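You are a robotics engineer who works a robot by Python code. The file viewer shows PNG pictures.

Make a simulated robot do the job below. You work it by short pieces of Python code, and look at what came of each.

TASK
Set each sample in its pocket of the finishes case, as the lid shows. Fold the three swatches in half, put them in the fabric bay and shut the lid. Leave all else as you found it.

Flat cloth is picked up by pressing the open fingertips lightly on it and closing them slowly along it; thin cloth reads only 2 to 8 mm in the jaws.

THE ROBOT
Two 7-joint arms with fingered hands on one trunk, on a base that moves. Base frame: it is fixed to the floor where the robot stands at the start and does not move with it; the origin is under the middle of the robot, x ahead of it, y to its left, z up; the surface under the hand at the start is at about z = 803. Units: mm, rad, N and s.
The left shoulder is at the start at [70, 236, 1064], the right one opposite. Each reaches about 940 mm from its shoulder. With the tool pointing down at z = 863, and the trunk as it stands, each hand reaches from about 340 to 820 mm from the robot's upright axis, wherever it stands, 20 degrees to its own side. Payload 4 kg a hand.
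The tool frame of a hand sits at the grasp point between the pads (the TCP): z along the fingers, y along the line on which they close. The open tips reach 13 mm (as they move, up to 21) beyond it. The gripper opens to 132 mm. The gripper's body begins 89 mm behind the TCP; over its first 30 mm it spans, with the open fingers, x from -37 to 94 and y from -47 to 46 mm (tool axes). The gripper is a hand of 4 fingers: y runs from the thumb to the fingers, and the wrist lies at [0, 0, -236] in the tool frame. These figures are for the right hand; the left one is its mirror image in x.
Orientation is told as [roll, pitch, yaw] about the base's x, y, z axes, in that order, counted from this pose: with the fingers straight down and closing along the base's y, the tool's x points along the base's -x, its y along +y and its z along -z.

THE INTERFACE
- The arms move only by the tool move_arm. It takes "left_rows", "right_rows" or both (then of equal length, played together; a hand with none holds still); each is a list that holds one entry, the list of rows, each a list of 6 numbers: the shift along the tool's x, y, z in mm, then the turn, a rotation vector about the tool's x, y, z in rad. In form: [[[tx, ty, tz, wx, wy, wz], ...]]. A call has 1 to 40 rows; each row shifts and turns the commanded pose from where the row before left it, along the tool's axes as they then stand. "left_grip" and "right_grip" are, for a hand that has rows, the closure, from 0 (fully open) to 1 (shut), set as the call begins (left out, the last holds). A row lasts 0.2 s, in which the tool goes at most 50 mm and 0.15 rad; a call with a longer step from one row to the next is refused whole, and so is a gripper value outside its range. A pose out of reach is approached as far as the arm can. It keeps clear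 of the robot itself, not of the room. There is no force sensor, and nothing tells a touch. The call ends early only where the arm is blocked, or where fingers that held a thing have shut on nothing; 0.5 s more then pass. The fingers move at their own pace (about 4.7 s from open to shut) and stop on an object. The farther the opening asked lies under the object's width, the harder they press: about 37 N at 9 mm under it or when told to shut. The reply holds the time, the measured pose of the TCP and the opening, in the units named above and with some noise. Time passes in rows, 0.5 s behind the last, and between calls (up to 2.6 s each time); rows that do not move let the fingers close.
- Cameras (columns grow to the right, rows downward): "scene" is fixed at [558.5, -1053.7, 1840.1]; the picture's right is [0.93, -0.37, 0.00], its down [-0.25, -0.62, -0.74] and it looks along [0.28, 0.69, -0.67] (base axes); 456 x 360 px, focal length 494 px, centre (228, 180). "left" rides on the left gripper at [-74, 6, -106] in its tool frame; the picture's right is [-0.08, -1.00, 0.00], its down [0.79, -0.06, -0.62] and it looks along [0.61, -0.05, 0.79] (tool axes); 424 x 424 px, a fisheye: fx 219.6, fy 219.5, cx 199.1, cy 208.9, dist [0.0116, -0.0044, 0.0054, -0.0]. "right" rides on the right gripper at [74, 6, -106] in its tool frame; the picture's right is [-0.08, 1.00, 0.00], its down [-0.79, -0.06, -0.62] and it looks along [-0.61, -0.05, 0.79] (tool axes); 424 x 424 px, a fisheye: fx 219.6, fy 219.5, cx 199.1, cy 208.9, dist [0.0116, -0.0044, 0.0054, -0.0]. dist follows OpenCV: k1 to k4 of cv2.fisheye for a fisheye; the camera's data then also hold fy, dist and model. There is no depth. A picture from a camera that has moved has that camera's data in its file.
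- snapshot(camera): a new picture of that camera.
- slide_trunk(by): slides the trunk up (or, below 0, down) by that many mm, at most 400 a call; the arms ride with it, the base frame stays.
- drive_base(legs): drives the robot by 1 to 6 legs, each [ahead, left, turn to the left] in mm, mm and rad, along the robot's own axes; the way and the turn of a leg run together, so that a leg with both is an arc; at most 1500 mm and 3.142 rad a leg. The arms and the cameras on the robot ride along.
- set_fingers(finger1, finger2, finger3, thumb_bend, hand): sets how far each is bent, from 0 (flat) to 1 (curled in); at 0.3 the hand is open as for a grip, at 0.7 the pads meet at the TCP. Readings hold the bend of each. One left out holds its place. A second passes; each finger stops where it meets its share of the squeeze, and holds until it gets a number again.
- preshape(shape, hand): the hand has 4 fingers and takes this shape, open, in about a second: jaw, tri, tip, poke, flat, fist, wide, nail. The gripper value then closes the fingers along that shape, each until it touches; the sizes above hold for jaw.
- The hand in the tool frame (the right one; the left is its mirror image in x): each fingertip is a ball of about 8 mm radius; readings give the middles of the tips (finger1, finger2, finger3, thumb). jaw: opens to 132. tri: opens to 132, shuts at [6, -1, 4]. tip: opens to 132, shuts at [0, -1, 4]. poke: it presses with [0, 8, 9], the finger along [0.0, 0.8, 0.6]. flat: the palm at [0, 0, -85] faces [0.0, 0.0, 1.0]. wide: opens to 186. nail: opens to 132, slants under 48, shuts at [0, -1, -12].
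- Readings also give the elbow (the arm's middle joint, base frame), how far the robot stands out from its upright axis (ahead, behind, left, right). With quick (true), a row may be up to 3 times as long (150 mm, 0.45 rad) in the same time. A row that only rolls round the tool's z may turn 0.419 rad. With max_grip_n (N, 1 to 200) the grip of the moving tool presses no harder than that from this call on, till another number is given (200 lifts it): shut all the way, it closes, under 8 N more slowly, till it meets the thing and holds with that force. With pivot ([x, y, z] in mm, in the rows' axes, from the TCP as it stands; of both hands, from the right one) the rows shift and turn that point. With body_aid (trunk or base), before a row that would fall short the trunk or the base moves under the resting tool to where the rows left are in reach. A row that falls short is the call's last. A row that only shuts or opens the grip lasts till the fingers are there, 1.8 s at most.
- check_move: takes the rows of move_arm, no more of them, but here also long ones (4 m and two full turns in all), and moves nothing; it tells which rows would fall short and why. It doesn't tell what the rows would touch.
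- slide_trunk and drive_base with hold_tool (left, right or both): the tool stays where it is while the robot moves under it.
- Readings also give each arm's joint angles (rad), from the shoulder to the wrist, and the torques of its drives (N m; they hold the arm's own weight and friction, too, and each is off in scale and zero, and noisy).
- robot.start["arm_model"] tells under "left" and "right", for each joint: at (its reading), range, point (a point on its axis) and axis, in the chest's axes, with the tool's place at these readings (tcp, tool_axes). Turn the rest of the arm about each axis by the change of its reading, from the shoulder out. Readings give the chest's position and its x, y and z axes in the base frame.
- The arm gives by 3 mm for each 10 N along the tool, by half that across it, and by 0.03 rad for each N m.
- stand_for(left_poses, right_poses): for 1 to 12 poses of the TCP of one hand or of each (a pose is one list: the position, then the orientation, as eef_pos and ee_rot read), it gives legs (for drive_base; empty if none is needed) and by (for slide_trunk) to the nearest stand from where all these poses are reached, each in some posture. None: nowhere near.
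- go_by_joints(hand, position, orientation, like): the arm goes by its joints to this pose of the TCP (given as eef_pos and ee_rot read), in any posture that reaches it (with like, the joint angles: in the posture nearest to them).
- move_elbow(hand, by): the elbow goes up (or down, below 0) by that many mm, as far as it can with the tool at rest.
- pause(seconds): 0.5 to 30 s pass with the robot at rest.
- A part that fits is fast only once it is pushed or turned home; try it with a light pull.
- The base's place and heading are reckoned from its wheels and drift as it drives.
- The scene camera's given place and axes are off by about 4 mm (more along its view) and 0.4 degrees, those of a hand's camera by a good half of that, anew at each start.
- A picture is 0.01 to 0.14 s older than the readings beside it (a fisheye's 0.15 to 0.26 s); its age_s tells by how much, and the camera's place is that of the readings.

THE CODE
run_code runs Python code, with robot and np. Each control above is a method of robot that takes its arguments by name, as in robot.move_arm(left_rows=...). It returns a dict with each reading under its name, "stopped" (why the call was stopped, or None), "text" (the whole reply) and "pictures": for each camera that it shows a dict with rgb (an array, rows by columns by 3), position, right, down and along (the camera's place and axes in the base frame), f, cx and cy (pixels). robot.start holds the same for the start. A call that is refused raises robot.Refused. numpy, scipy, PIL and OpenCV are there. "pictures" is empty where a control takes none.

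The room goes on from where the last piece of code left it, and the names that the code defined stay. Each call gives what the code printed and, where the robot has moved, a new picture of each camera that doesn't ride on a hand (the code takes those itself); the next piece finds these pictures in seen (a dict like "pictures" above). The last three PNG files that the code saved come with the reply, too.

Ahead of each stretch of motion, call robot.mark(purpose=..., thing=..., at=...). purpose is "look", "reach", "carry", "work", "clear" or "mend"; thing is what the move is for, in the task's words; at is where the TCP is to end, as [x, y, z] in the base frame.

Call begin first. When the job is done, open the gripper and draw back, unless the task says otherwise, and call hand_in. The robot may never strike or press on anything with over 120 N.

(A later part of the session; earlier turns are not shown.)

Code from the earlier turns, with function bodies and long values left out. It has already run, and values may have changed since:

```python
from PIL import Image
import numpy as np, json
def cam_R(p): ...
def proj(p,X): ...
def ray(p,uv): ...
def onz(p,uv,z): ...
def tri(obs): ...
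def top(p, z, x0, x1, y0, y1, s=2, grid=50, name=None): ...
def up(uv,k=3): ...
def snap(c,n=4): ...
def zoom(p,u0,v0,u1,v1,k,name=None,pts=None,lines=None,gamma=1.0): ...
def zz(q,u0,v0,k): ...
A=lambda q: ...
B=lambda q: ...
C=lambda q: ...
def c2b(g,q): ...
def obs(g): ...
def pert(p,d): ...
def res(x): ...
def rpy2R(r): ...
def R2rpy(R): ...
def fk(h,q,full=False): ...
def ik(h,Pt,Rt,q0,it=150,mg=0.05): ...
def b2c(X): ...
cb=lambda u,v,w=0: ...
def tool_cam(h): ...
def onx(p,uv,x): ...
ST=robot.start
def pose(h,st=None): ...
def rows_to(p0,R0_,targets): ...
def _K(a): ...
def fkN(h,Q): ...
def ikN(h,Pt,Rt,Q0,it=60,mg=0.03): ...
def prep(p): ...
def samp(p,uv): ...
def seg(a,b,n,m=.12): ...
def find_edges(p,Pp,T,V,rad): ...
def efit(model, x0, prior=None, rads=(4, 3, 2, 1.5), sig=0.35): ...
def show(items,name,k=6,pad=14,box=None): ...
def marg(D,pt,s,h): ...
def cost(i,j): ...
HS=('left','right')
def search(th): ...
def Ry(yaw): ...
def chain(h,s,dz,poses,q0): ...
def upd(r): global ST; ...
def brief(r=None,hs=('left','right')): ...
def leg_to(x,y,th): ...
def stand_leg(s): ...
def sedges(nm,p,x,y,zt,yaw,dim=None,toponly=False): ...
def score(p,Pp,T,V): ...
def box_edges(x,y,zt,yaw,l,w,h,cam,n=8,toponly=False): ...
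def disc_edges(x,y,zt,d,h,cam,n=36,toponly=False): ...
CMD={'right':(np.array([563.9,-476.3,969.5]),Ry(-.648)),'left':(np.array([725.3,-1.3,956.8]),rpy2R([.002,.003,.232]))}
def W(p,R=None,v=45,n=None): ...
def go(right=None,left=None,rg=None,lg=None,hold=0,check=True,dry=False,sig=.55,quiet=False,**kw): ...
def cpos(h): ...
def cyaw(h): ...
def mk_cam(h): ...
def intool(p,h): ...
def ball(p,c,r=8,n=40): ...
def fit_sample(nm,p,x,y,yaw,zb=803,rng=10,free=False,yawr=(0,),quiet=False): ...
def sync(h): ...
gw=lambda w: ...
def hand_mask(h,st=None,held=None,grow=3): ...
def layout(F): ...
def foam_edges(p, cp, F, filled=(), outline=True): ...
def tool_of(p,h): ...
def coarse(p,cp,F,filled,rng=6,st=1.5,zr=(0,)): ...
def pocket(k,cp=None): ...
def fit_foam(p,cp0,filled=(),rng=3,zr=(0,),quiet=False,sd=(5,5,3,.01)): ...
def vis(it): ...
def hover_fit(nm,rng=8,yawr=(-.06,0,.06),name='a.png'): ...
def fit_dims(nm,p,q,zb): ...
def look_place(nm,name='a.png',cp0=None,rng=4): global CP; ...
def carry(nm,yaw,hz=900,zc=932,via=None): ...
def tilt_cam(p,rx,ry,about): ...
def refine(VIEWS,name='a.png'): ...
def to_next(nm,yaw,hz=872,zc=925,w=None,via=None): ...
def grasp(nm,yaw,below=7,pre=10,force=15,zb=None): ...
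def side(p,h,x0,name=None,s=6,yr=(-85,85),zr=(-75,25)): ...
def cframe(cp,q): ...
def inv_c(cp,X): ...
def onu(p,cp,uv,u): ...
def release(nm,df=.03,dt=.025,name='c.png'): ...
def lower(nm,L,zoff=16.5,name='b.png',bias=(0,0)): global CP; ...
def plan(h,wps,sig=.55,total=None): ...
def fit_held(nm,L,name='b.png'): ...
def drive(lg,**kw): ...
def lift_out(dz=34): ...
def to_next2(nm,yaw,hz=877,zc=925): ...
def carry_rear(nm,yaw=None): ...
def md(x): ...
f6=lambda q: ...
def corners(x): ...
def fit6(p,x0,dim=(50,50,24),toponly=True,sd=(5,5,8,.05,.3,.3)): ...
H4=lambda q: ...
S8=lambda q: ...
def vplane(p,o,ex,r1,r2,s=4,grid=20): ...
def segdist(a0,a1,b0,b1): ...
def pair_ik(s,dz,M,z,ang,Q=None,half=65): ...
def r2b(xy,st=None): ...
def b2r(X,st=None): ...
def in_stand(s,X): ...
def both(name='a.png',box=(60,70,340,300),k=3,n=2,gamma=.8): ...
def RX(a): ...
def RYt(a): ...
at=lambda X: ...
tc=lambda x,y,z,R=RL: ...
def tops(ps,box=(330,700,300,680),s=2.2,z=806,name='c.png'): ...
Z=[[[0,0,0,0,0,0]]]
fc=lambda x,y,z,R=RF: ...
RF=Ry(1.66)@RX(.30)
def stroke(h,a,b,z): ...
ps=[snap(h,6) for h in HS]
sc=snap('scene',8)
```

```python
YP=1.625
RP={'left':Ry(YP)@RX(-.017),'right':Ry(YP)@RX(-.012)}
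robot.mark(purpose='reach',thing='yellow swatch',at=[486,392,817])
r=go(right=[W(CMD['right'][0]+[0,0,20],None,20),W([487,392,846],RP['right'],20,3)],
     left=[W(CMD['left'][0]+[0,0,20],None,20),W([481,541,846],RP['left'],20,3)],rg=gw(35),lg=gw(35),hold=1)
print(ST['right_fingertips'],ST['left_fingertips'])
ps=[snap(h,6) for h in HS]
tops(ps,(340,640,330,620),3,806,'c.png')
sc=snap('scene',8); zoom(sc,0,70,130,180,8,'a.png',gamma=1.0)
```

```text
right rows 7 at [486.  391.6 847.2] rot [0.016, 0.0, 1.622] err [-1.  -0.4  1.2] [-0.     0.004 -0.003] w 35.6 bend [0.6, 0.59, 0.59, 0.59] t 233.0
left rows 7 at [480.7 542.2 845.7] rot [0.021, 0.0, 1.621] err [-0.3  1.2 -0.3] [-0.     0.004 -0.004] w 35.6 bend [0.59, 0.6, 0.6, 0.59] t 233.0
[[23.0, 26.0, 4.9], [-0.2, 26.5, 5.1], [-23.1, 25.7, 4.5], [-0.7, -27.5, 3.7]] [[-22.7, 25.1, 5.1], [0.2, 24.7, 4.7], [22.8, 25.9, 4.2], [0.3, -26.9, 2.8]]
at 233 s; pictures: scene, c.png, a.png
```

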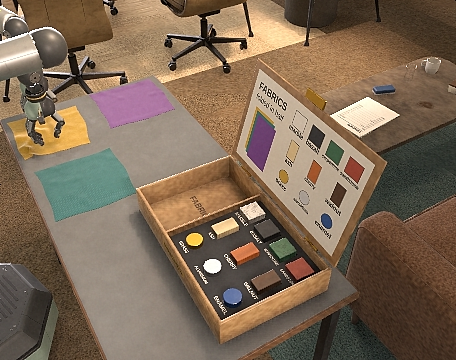

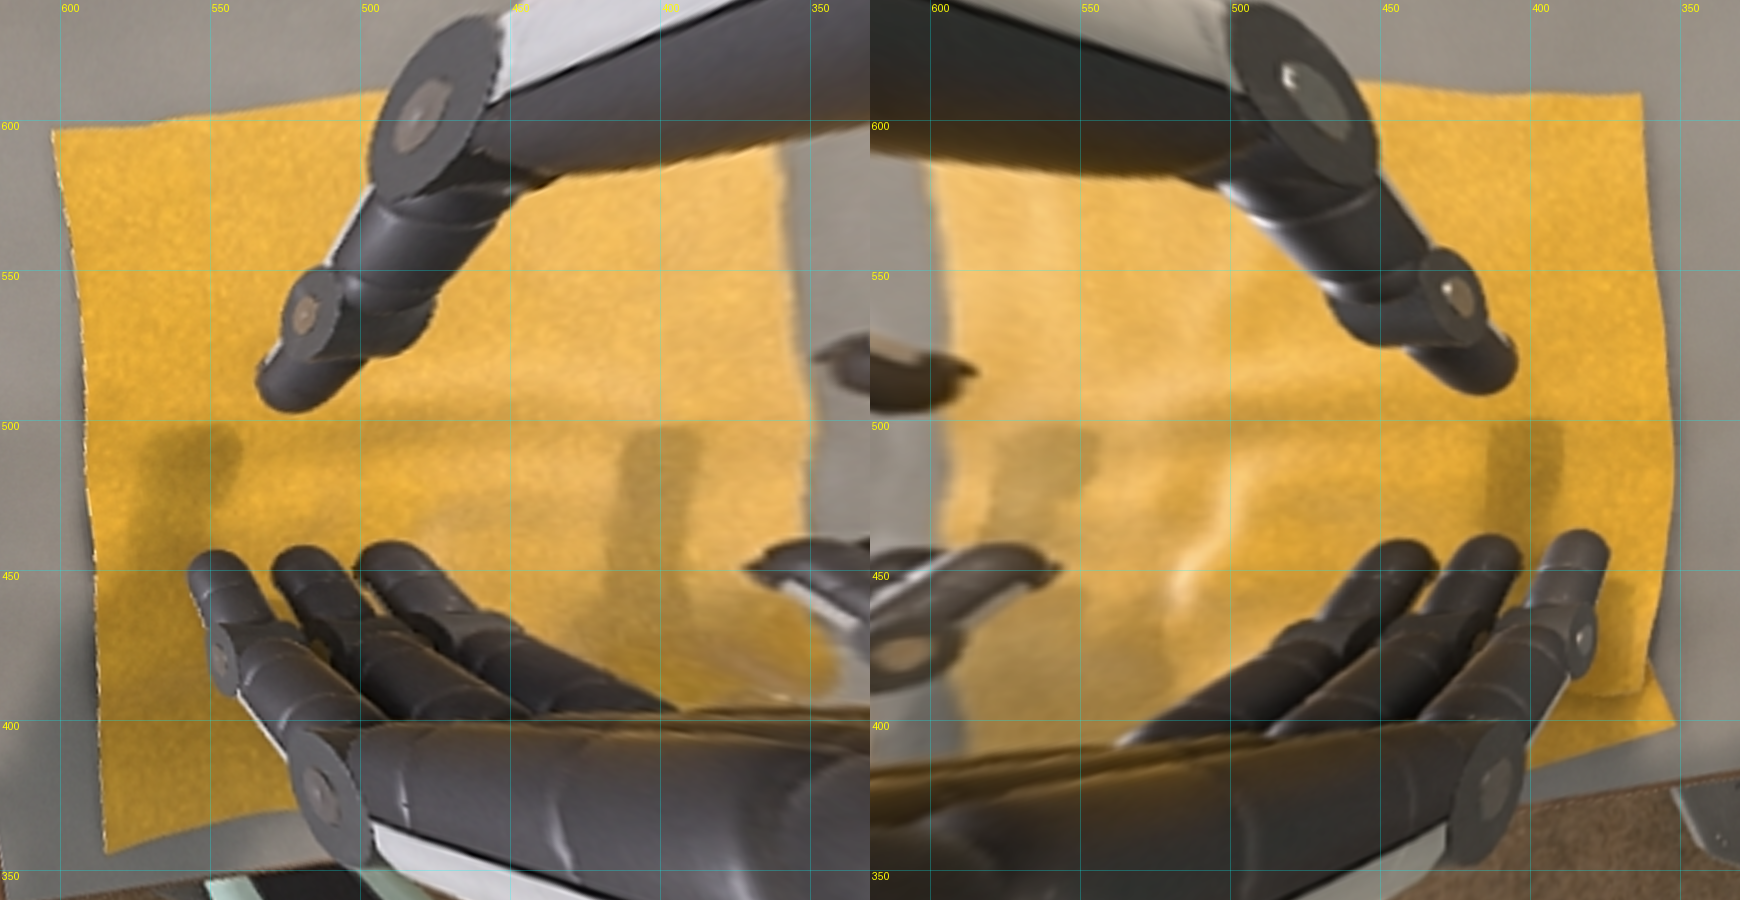

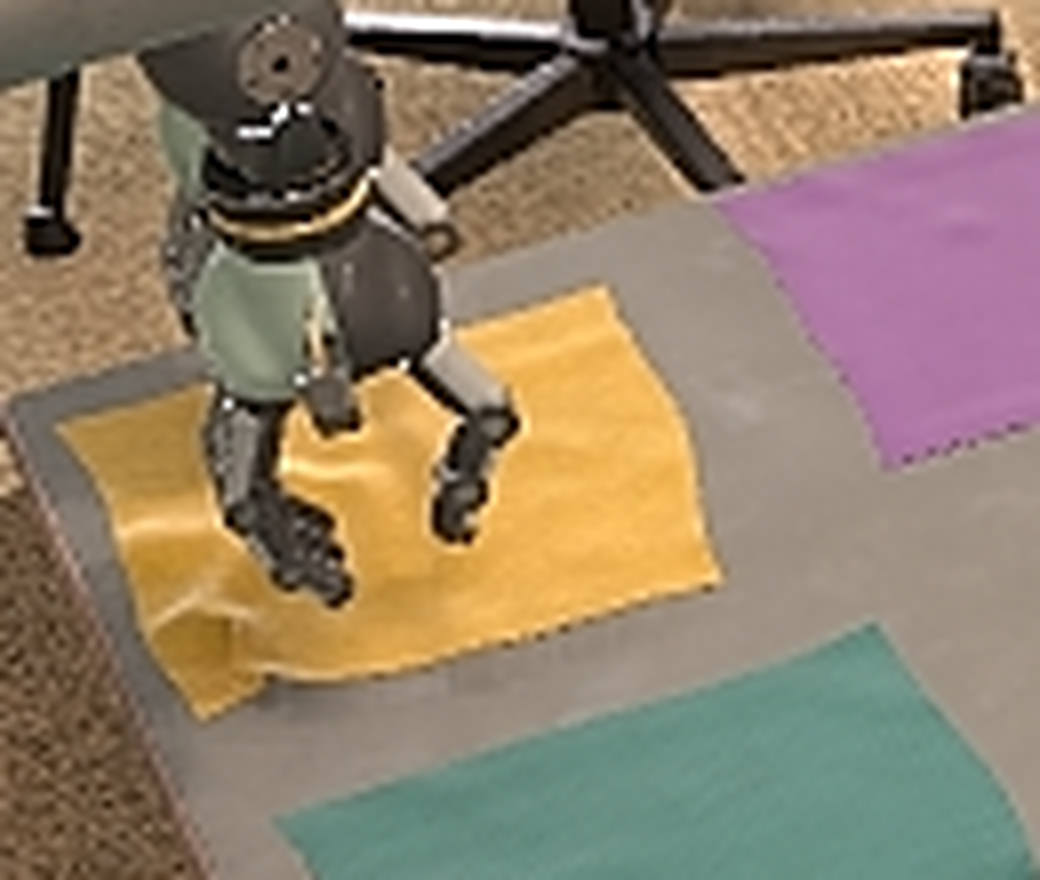

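```python
r=go(right=[W([487,392,825],None,15),W([487,392,816.9],None,5)],left=[W([483,541,826],None,15),W([483,541,817.7],None,5)])
def shut(w,hs=HS,**kw):
    a={}
    for h in hs: a[h+'_rows']=Z; a[h+'_grip']=gw(w)
    r=upd(robot.move_arm(**a,**kw))
    for h in hs: print(h,ST[h+'_eef_pos'],ST[h+'_ee_rot'][0],ST[h+'_width'],ST[h+'_bend'],ST[h+'_fingertips'],ST['time_s'])
shut(29); shut(23)
```

```text
right rows 5 at [485.8 391.8 818.5] rot [0.014, -0.002, 1.622] err [-1.2 -0.2  1.6] [ 0.002  0.002 -0.003] w 35.6 bend [0.6, 0.59, 0.59, 0.59] t 234.5
left rows 5 at [483.2 541.8 819.6] rot [0.016, 0.0, 1.621] err [0.2 0.8 1.9] [ 0.    -0.001 -0.004] w 35.2 bend [0.59, 0.6, 0.6, 0.59] t 234.5
left [482.8, 541.8, 817.9] 0.019 17.0 [0.67, 0.67, 0.68, 0.67] [[-22.6, 13.6, 3.1], [-0.3, 13.8, 2.4], [22.8, 13.6, 3.2], [0.2, -8.9, 0.2]] 235.6
right [485.5, 391.7, 818.7] 0.016 27.8 [0.62, 0.62, 0.62, 0.62] [[22.7, 21.3, 4.1], [0.4, 20.4, 4.0], [-22.6, 22.2, 5.2], [0.1, -22.2, 2.7]] 235.6
STOPPED: stopped in row 1 (right hand): the held thing left the tool; the commanded pose is now the measured one
left [481.9, 542.0, 820.6] 0.019 25.2 [0.62, 0.62, 0.62, 0.62] [[-22.6, 21.4, 6.2], [0.0, 20.8, 5.5], [23.0, 20.7, 5.4], [0.2, -23.9, 4.5]] 237.3
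right [485.4, 392.1, 818.9] 0.014 23.6 [0.63, 0.63, 0.63, 0.63] [[22.7, 20.0, 5.4], [-0.4, 19.3, 5.2], [-22.3, 19.8, 5.5], [0.1, -20.8, 3.4]] 237.3
at 237 s; pictures: scene
```

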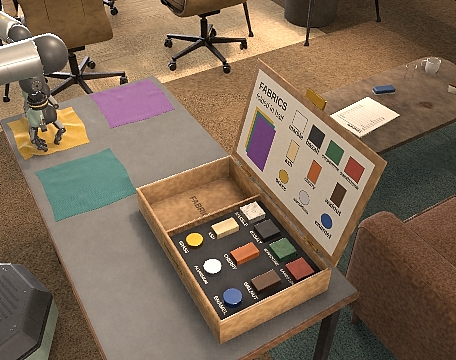

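```python
def look(box=(340,640,330,620)):
    global ps,sc
    ps=[snap(h,5) for h in HS]
    Image.fromarray(np.concatenate([np.array(zoom(p,100,100,300,330,4,gamma=.9)) for p in ps],1)).save('b.png')
    tops(ps,box,3,806,'c.png')
    sc=snap('scene',8); zoom(sc,0,70,130,180,8,'a.png',gamma=1.0)
look()
```

```text
at 237 s; pictures: b.png, c.png, a.png
```

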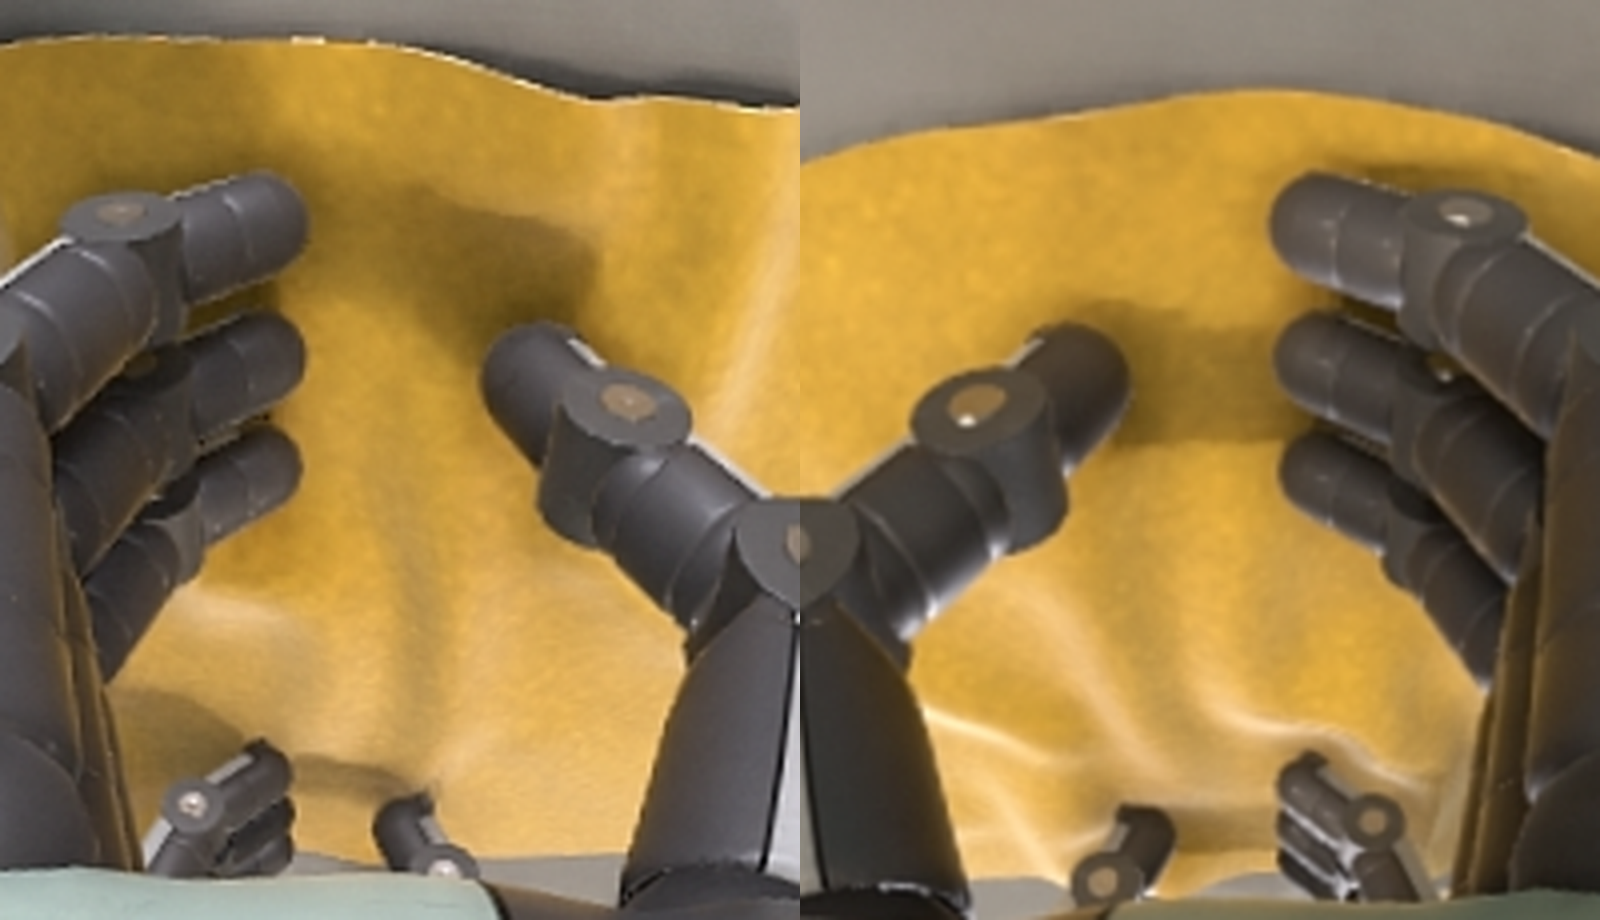

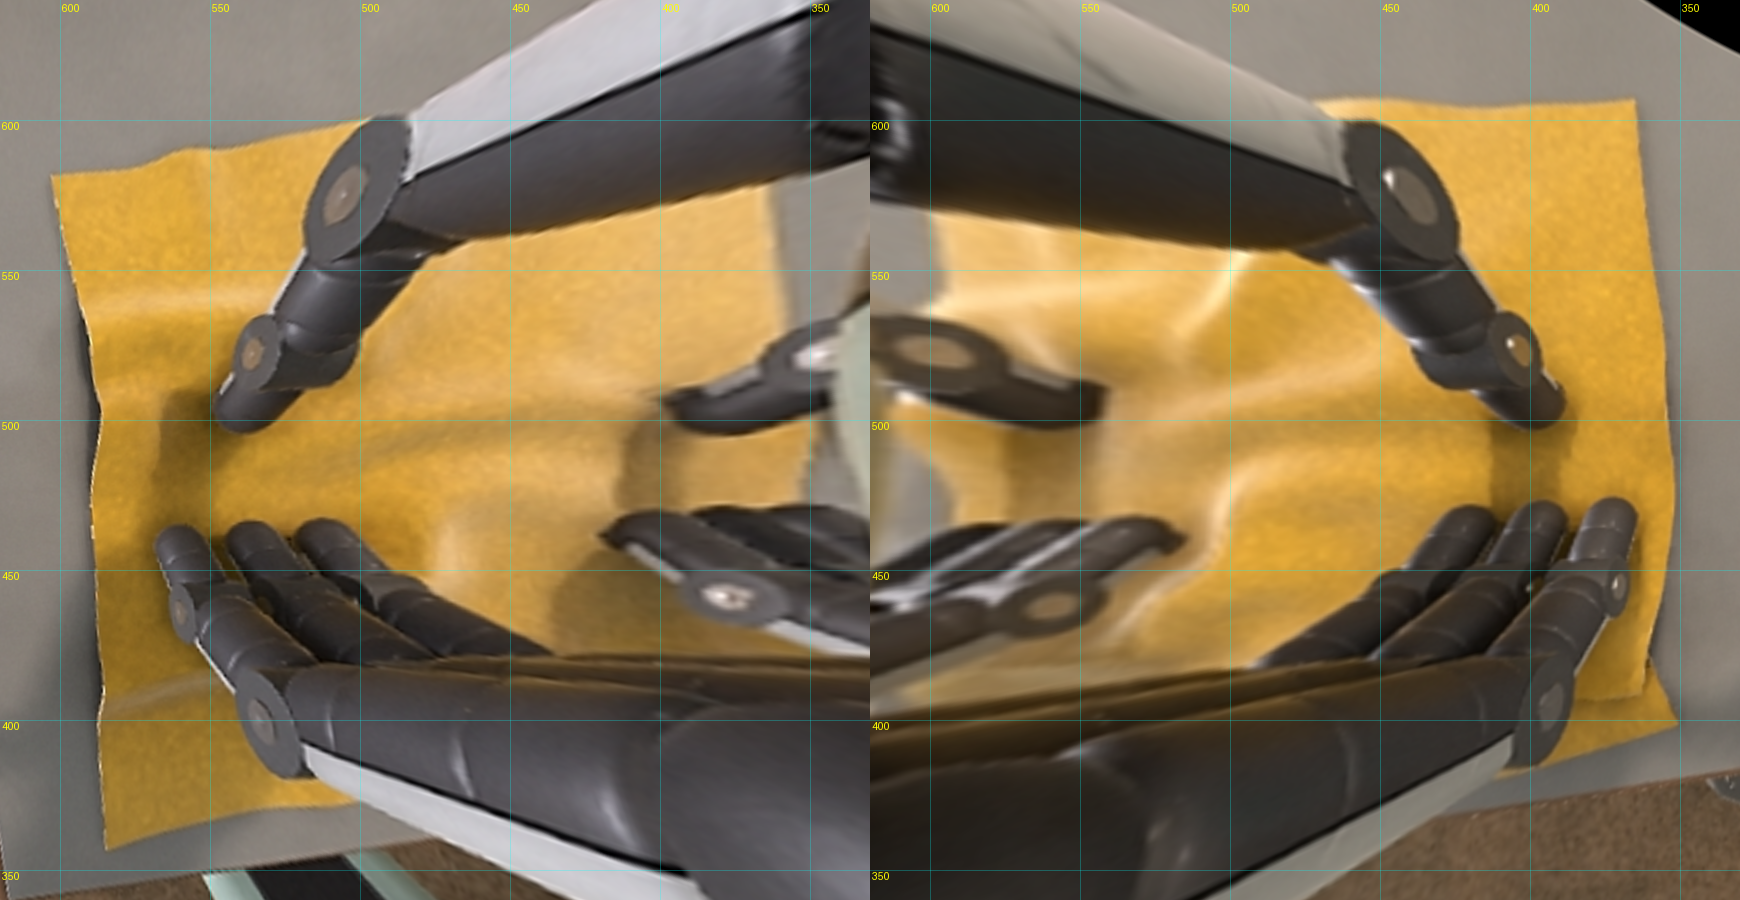

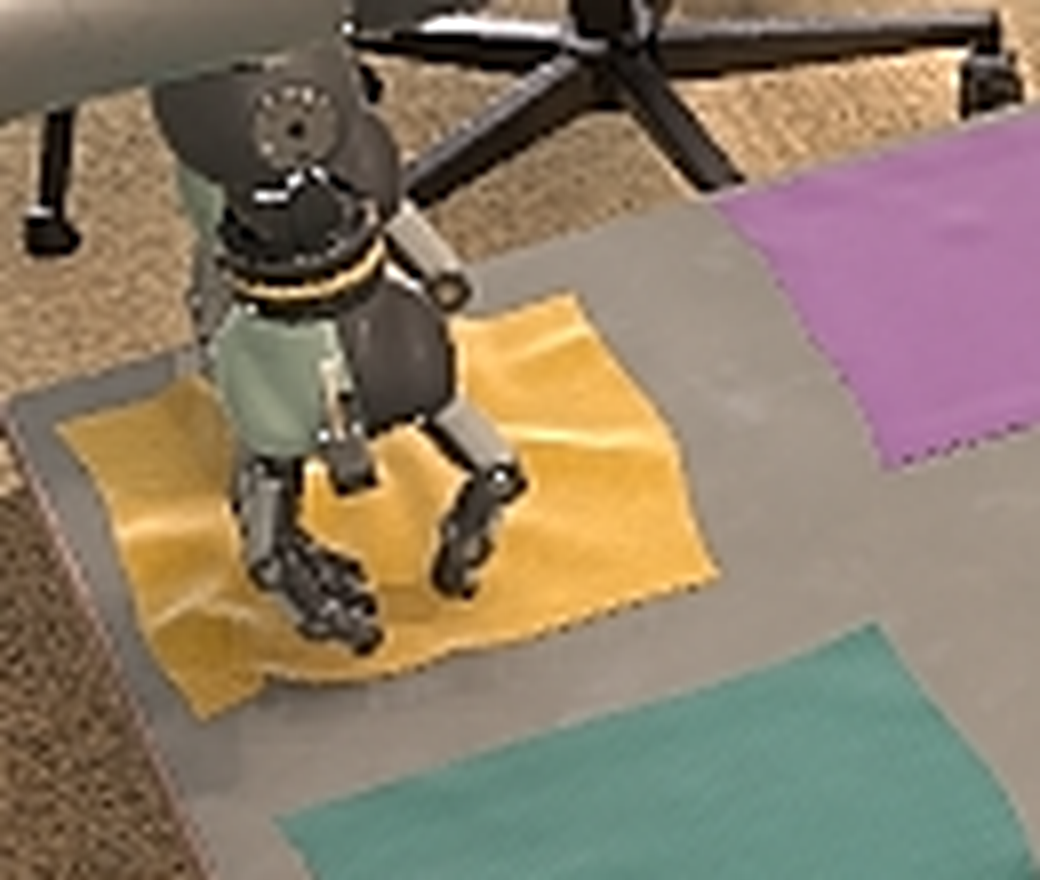

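```python
print(r['text'][:600] if False else ST['text'][:500])
for h in HS: CMD[h]=pose(h)
r=go(right=[W(CMD['right'][0]+[0,0,7],RP['right'],6)],left=[W(CMD['left'][0]+[0,0,7],RP['left'],6)],rg=gw(31),lg=gw(31),hold=1)
print(ST['right_fingertips'],ST['left_fingertips'])
```

```text
time_s: 237.3
left_eef_pos: [481.9, 542.0, 820.6]
left_ee_rot: [0.019, 0.0, 1.621]
left_width: 25.2
left_shape: jaw
left_bend: [0.62, 0.62, 0.62, 0.62]
left_fingertips: [[-22.6, 21.4, 6.2], [0.0, 20.8, 5.5], [23.0, 20.7, 5.4], [0.2, -23.9, 4.5]]
left_joint angles: [1.648, 0.215, -2.094, 1.541, -1.075, 0.101, -0.648]
left_joint torques: [21.22, -0.32, 12.14, -1.36, 0.09, -0.56, -0.03]
left_elbow: [288.0, 695.9, 1268.9]
right_eef_pos: [485.4, 392.1, 818.9]
right_ee_rot: [0.014, -0.002, 1.622]
righ
right rows 4 at [485.6 392.2 824.9] rot [0.014, 0.0, 1.622] err [ 0.2  0.1 -1. ] [-0.     0.002 -0.003] w 31.6 bend [0.6, 0.61, 0.6, 0.6] t 238.4
left rows 4 at [482.6 541.7 826.7] rot [0.021, 0.0, 1.621] err [ 0.7 -0.3 -0.9] [-0.     0.004 -0.004] w 30.4 bend [0.61, 0.61, 0.61, 0.6] t 238.4
[[23.0, 23.5, 5.0], [-0.3, 23.6, 4.8], [-23.1, 24.4, 4.7], [-0.3, -25.5, 4.0]] [[-22.9, 23.4, 6.4], [-0.1, 22.8, 6.1], [22.7, 23.2, 5.9], [-0.1, -26.3, 4.3]]
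at 238 s; pictures: scene
```

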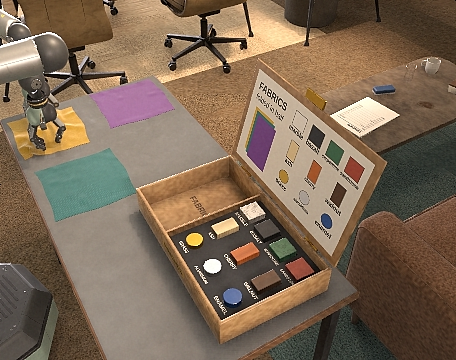

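```python
RP={'left':Ry(YP)@RX(-.021),'right':Ry(YP)@RX(-.014)}
r=go(right=[W([484.5,392,815.3],RP['right'],5)],left=[W([479.5,541,816.5],RP['left'],5)])
r=upd(robot.move_arm(left_rows=[Z[0]*7],right_rows=[Z[0]*7],left_grip=gw(2),right_grip=gw(2)))
for h in HS: print(h,ST[h+'_eef_pos'],ST[h+'_ee_rot'][0],ST[h+'_width'],ST[h+'_bend'],ST[h+'_fingertips'],ST['time_s'])
```

```text
right rows 4 at [484.9 391.8 818.4] rot [0.014, -0.002, 1.623] err [ 0.4 -0.2  3.1] [ 0.002  0.    -0.002] w 31.6 bend [0.61, 0.61, 0.61, 0.6] t 239.7
left rows 4 at [481.4 541.3 820. ] rot [0.011, -0.002, 1.623] err [1.9 0.3 3.5] [ 0.003 -0.01  -0.002] w 31.2 bend [0.61, 0.61, 0.61, 0.6] t 239.7
STOPPED: stopped in row 1 (left hand): the held thing left the tool; the commanded pose is now the measured one
left [483.2, 539.9, 822.0] 0.012 0.0 [0.73, 0.7, 0.73, 0.71] [[-22.8, 0.3, 4.8], [-0.3, 5.8, 7.4], [22.6, 0.4, 5.0], [-0.1, -6.4, 3.1]] 243.0
right [485.9, 393.6, 819.3] 0.009 1.2 [0.75, 0.65, 0.73, 0.76] [[23.3, -1.0, -2.3], [-0.4, 15.9, 5.6], [-23.1, 4.5, -1.4], [-0.1, 9.0, -4.7]] 243.0
at 243 s; pictures: scene
```

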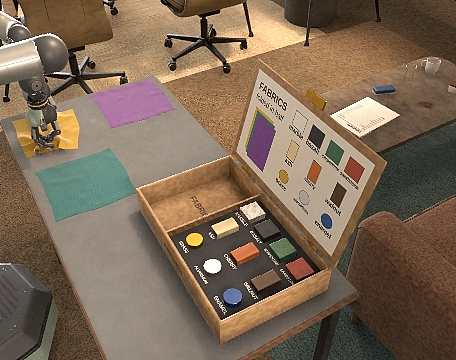

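```python
look()
```

```text
at 243 s; pictures: b.png, c.png, a.png
```

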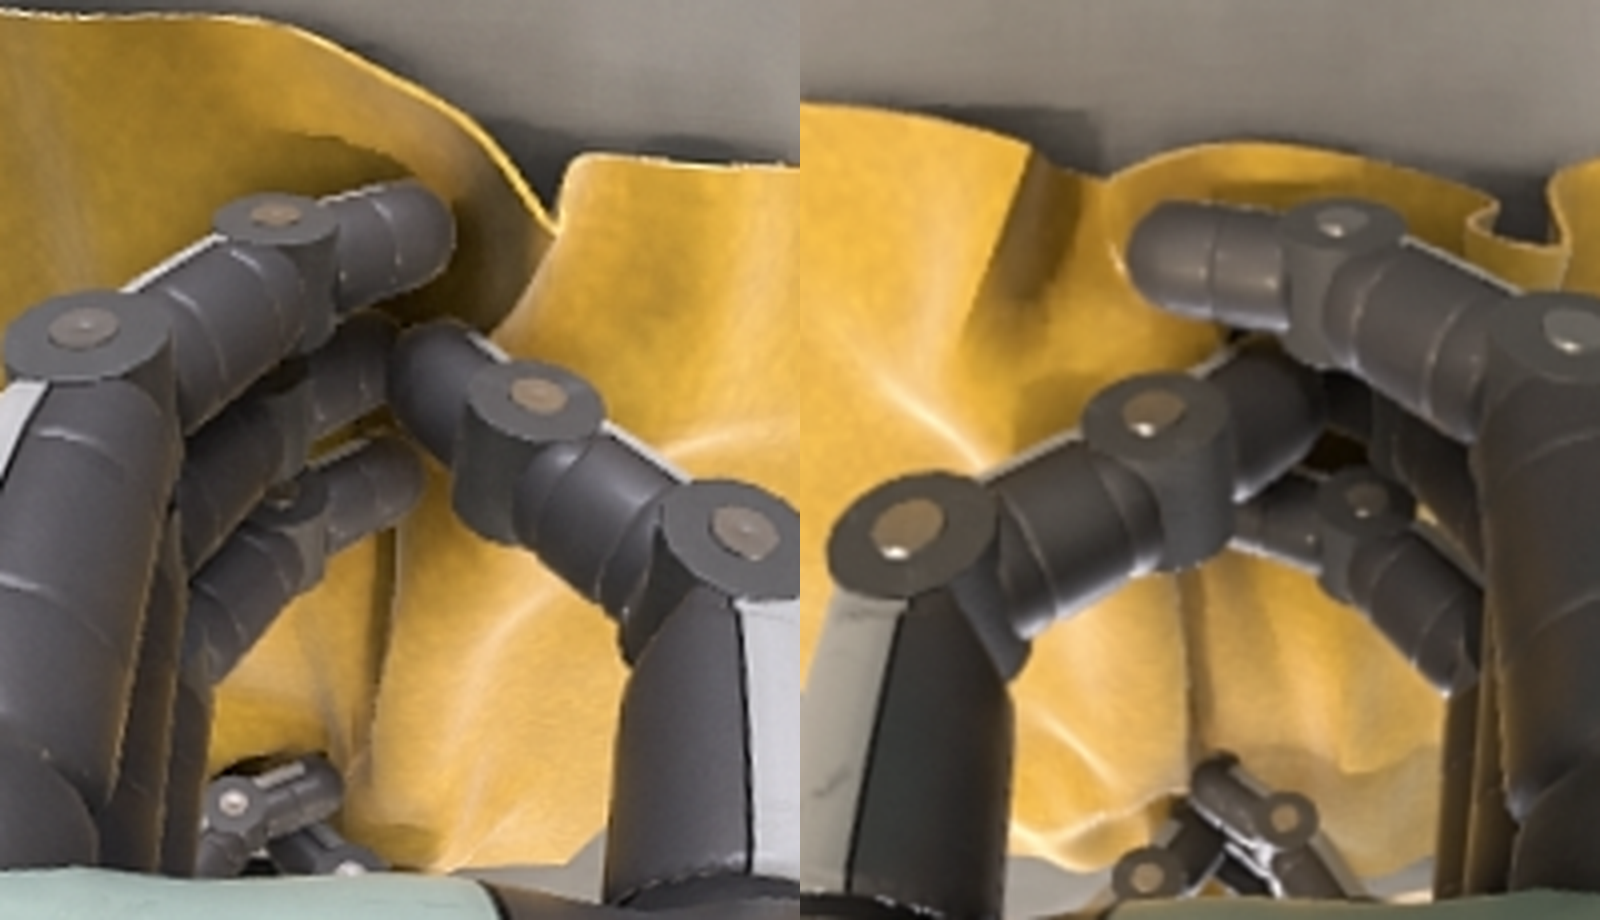

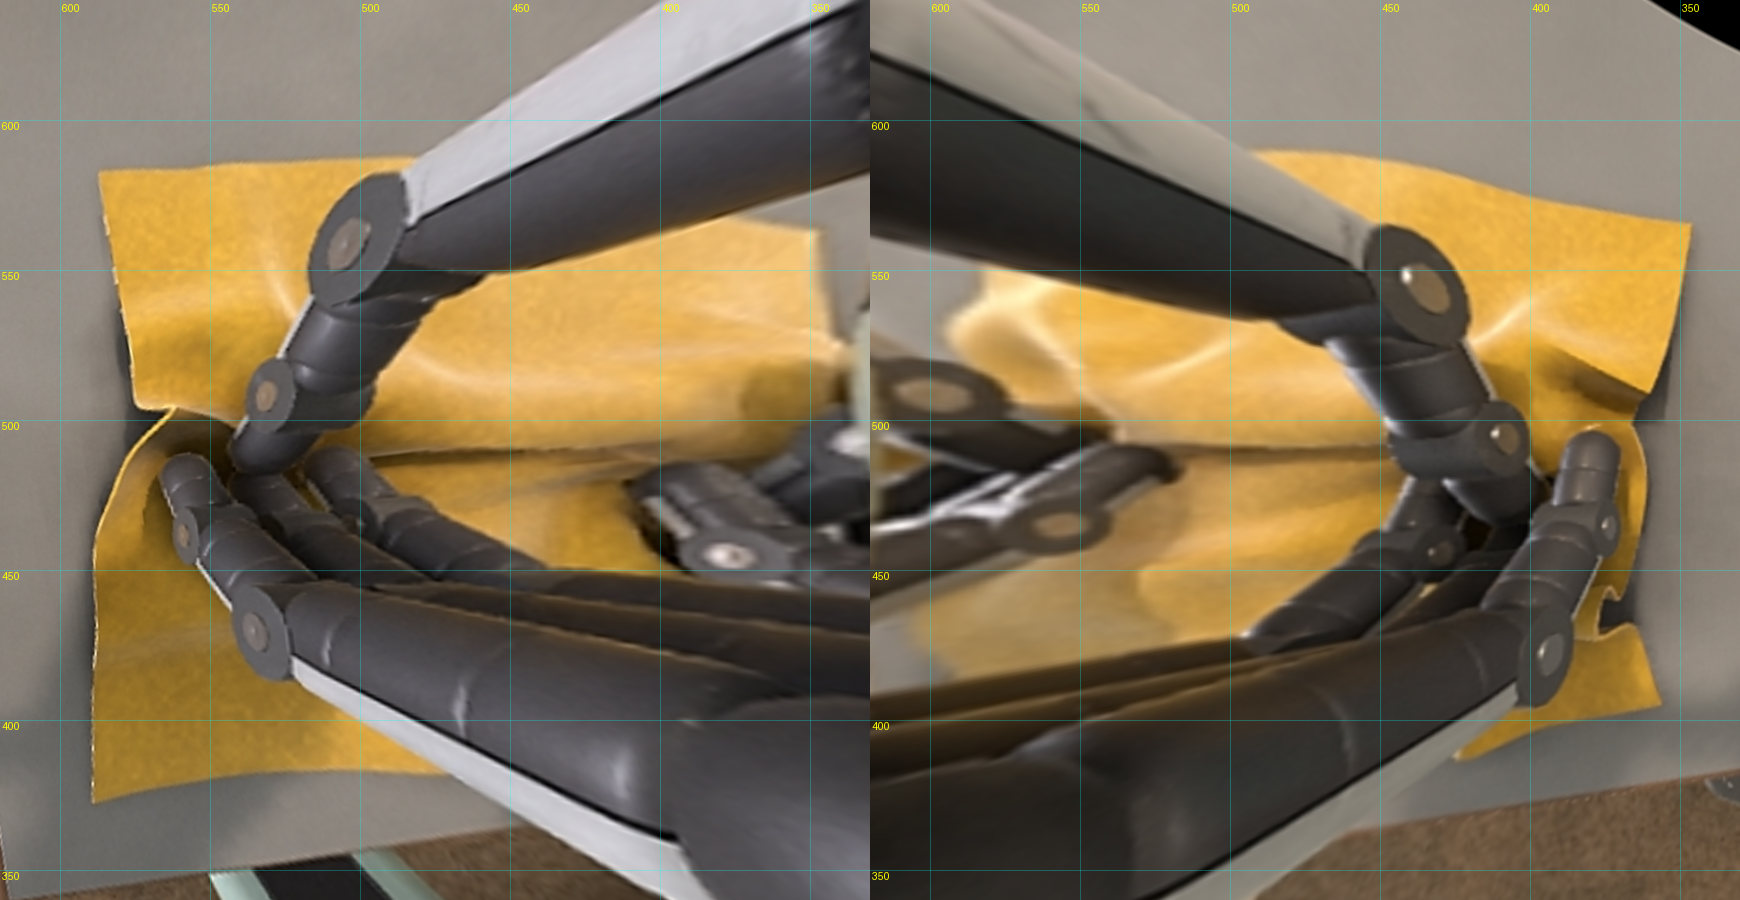

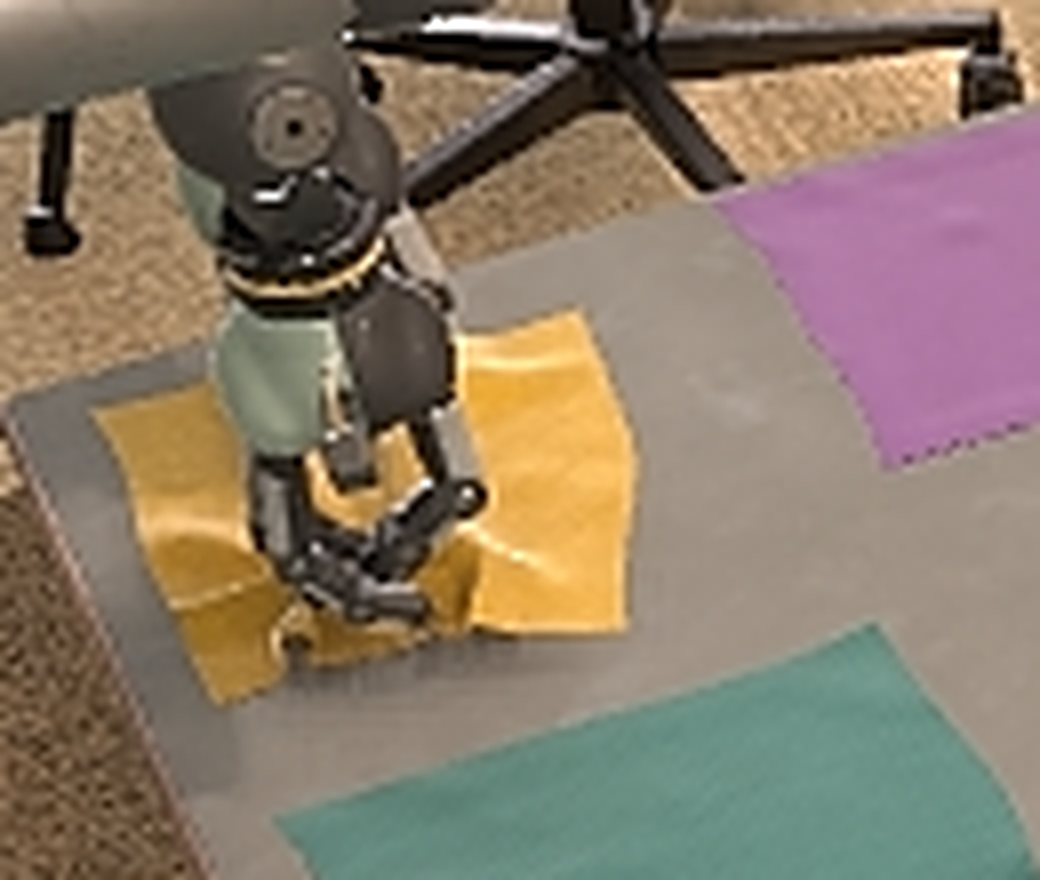

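```python
for h in HS: CMD[h]=pose(h)
RT=Ry(1.62)@RX(-.30); TT=np.array([0,-40,4.])
tc=lambda x,y,z,R=RT: np.array([x,y,z])-R@TT
robot.mark(purpose='mend',thing='yellow swatch',at=tc(640,400,810,RT).tolist())
def away(h,a):
    p=CMD[h][0]
    return [W(p+[0,0,7],None,10),W(p+[0,0,11],None,10,3.5),W(p+[0,0,36],None,20),W(tc(a[0],a[1],842),RT,25,3)]
r=go(left=away('left',(562,545)),right=away('right',(550,395)),lg=gw(62),rg=gw(62),hold=1)
print(ST['right_fingertips'],ST['left_fingertips'])
look((340,660,320,620))
```

```text
right rows 11 at [513.2 393.7 856.7] rot [0.3, -0.002, 1.621] err [ 0.2  0.5 -0.9] [0.002 0.    0.001] w 61.8 bend [0.51, 0.51, 0.51, 0.51] t 246.3
left rows 11 at [524.9 544.1 855.9] rot [0.3, 0.0, 1.623] err [-0.1  0.9 -1.7] [ 0.    -0.     0.003] w 61.6 bend [0.51, 0.51, 0.51, 0.51] t 246.3
[[22.8, 39.1, 4.8], [-0.3, 38.7, 4.7], [-23.2, 38.5, 5.7], [0.4, -40.9, 4.0]] [[-22.5, 39.4, 4.8], [-0.1, 38.9, 4.9], [22.9, 38.2, 5.7], [-0.8, -40.6, 3.6]]
at 246 s; pictures: scene, b.png, c.png, a.png
```

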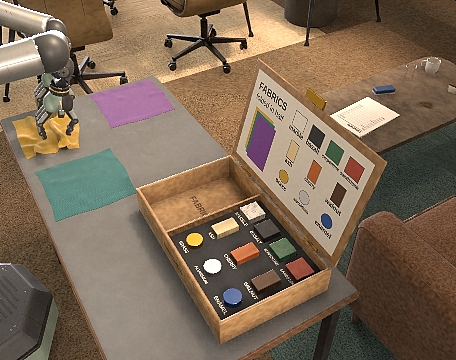

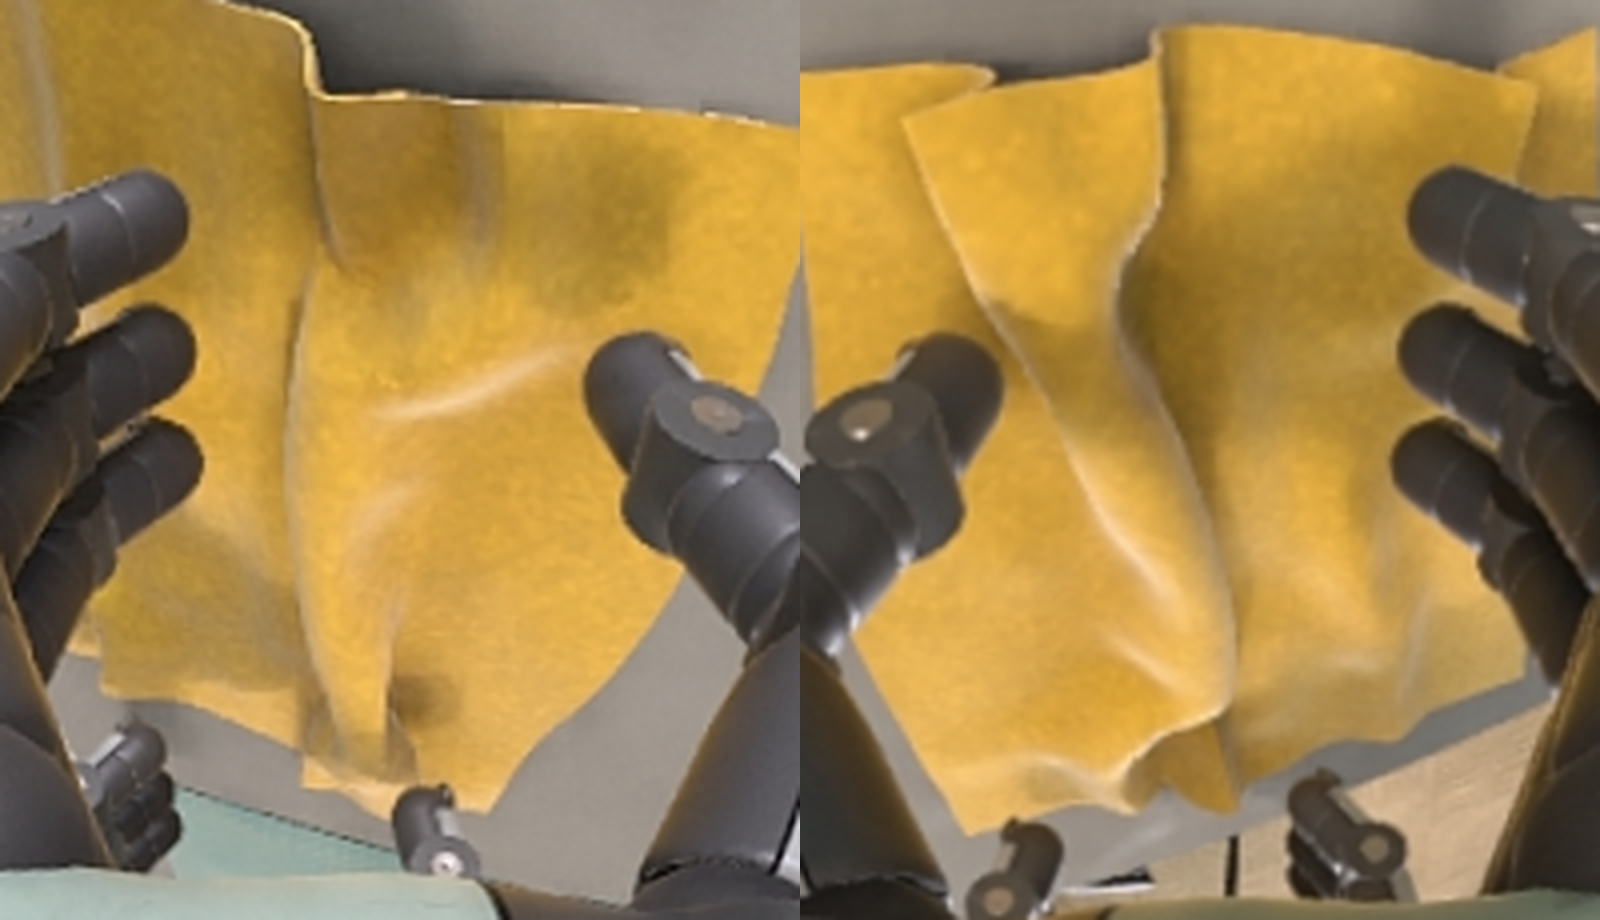

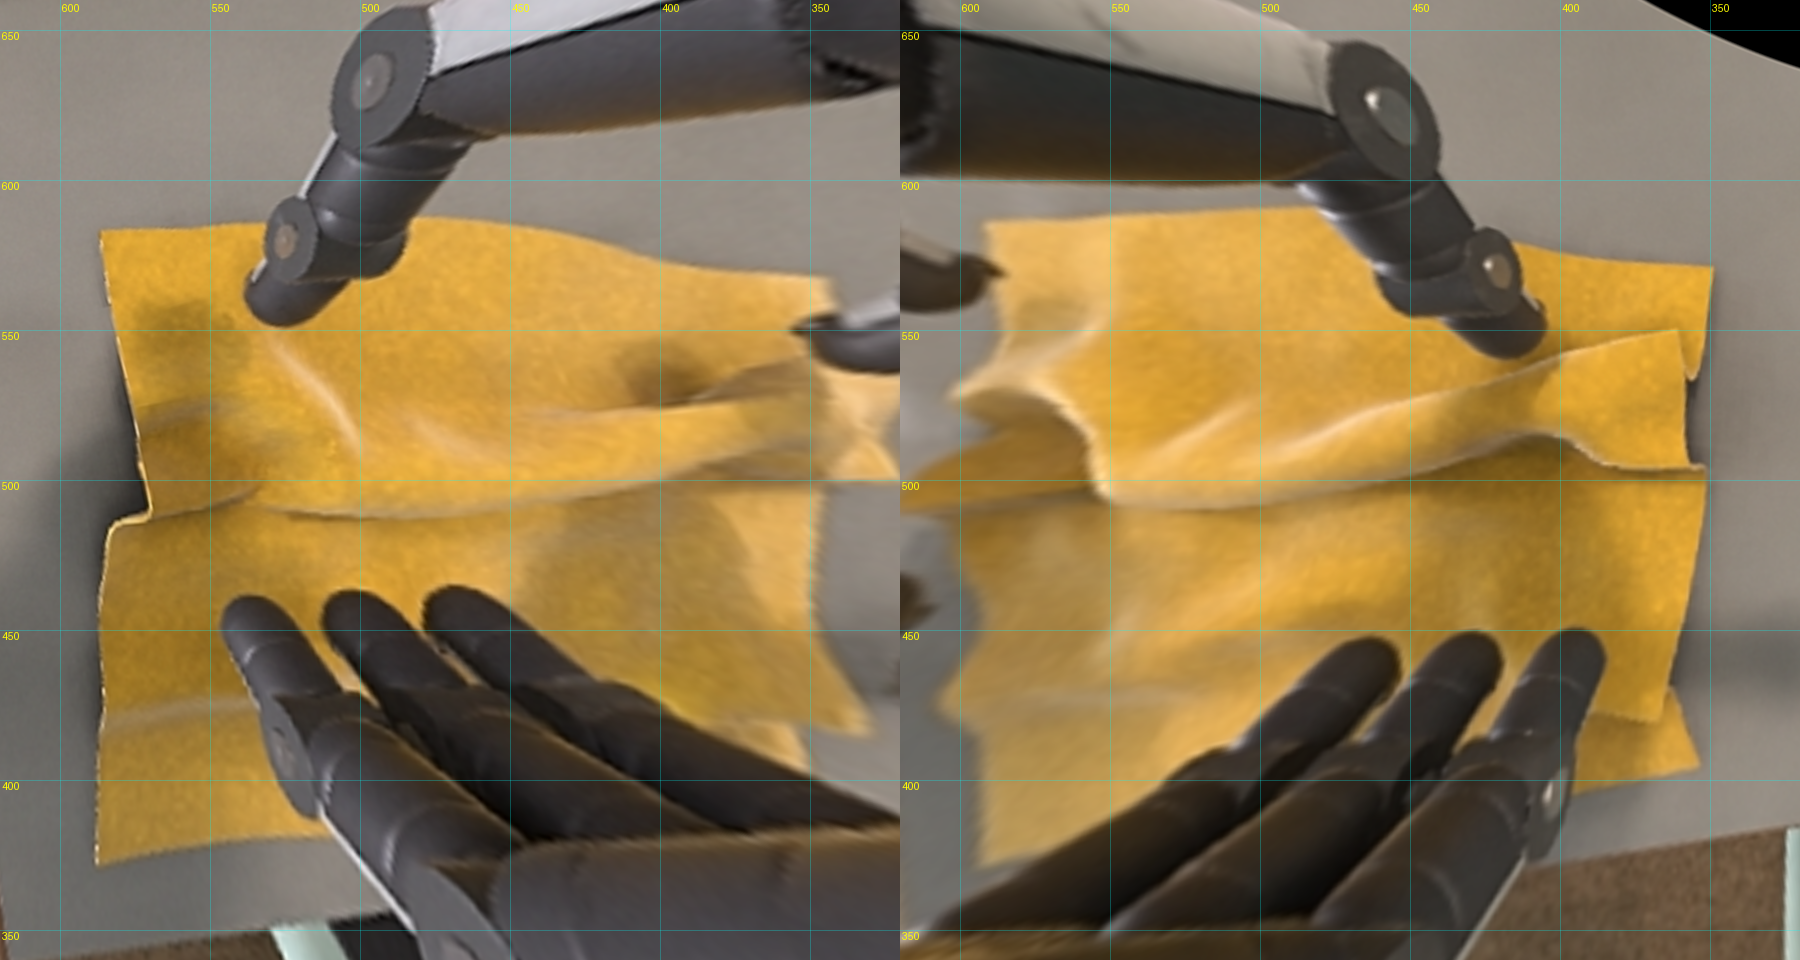

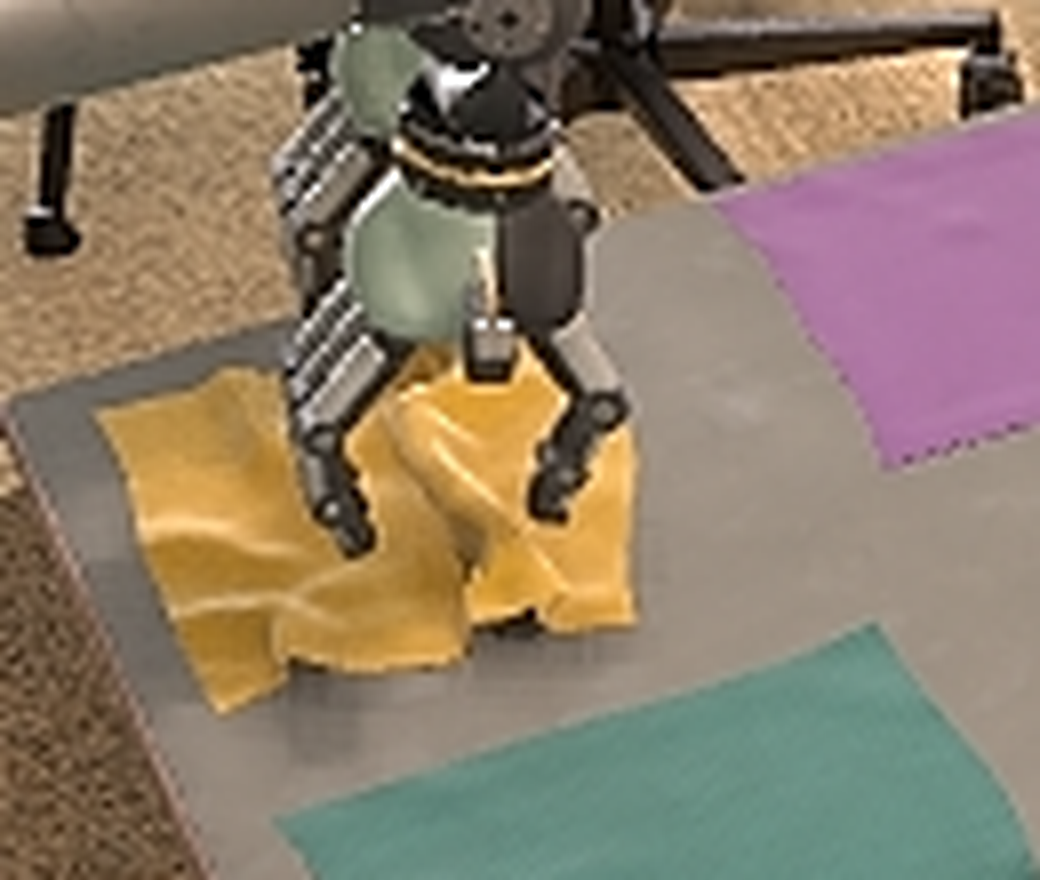

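```python
def tstroke(a,b,z):
    return [W(tc(a[0],a[1],822),RT,14),W(tc(a[0],a[1],z),RT,6),W(tc(a[0],a[1],z),RT,6,.7),W(tc(b[0],b[1],z),RT,6,13)]
r=go(left=tstroke((564,548),(619,556),811),right=tstroke((560,408),(638,415),810.2))
print(ST['right_fingertips'],ST['left_fingertips'])
look((350,690,320,630))
```

```text
rows 19 check: {'left hand would fall short': 'row 11, 12, 14, 15, 17, 19 (row 11: joint 3 at its end (1 is at the shoulder); short by 4.0 mm and 0.0 rad; another posture of the arm reaches the last pose; with body_aid the robot looks for a place from which the rows are in reach)'}
[[22.8, 39.1, 4.8], [-0.3, 38.7, 4.7], [-23.2, 38.5, 5.7], [0.4, -40.9, 4.0]] [[-22.5, 39.4, 4.8], [-0.1, 38.9, 4.9], [22.9, 38.2, 5.7], [-0.8, -40.6, 3.6]]
at 246 s; pictures: scene, b.png, c.png, a.png
```

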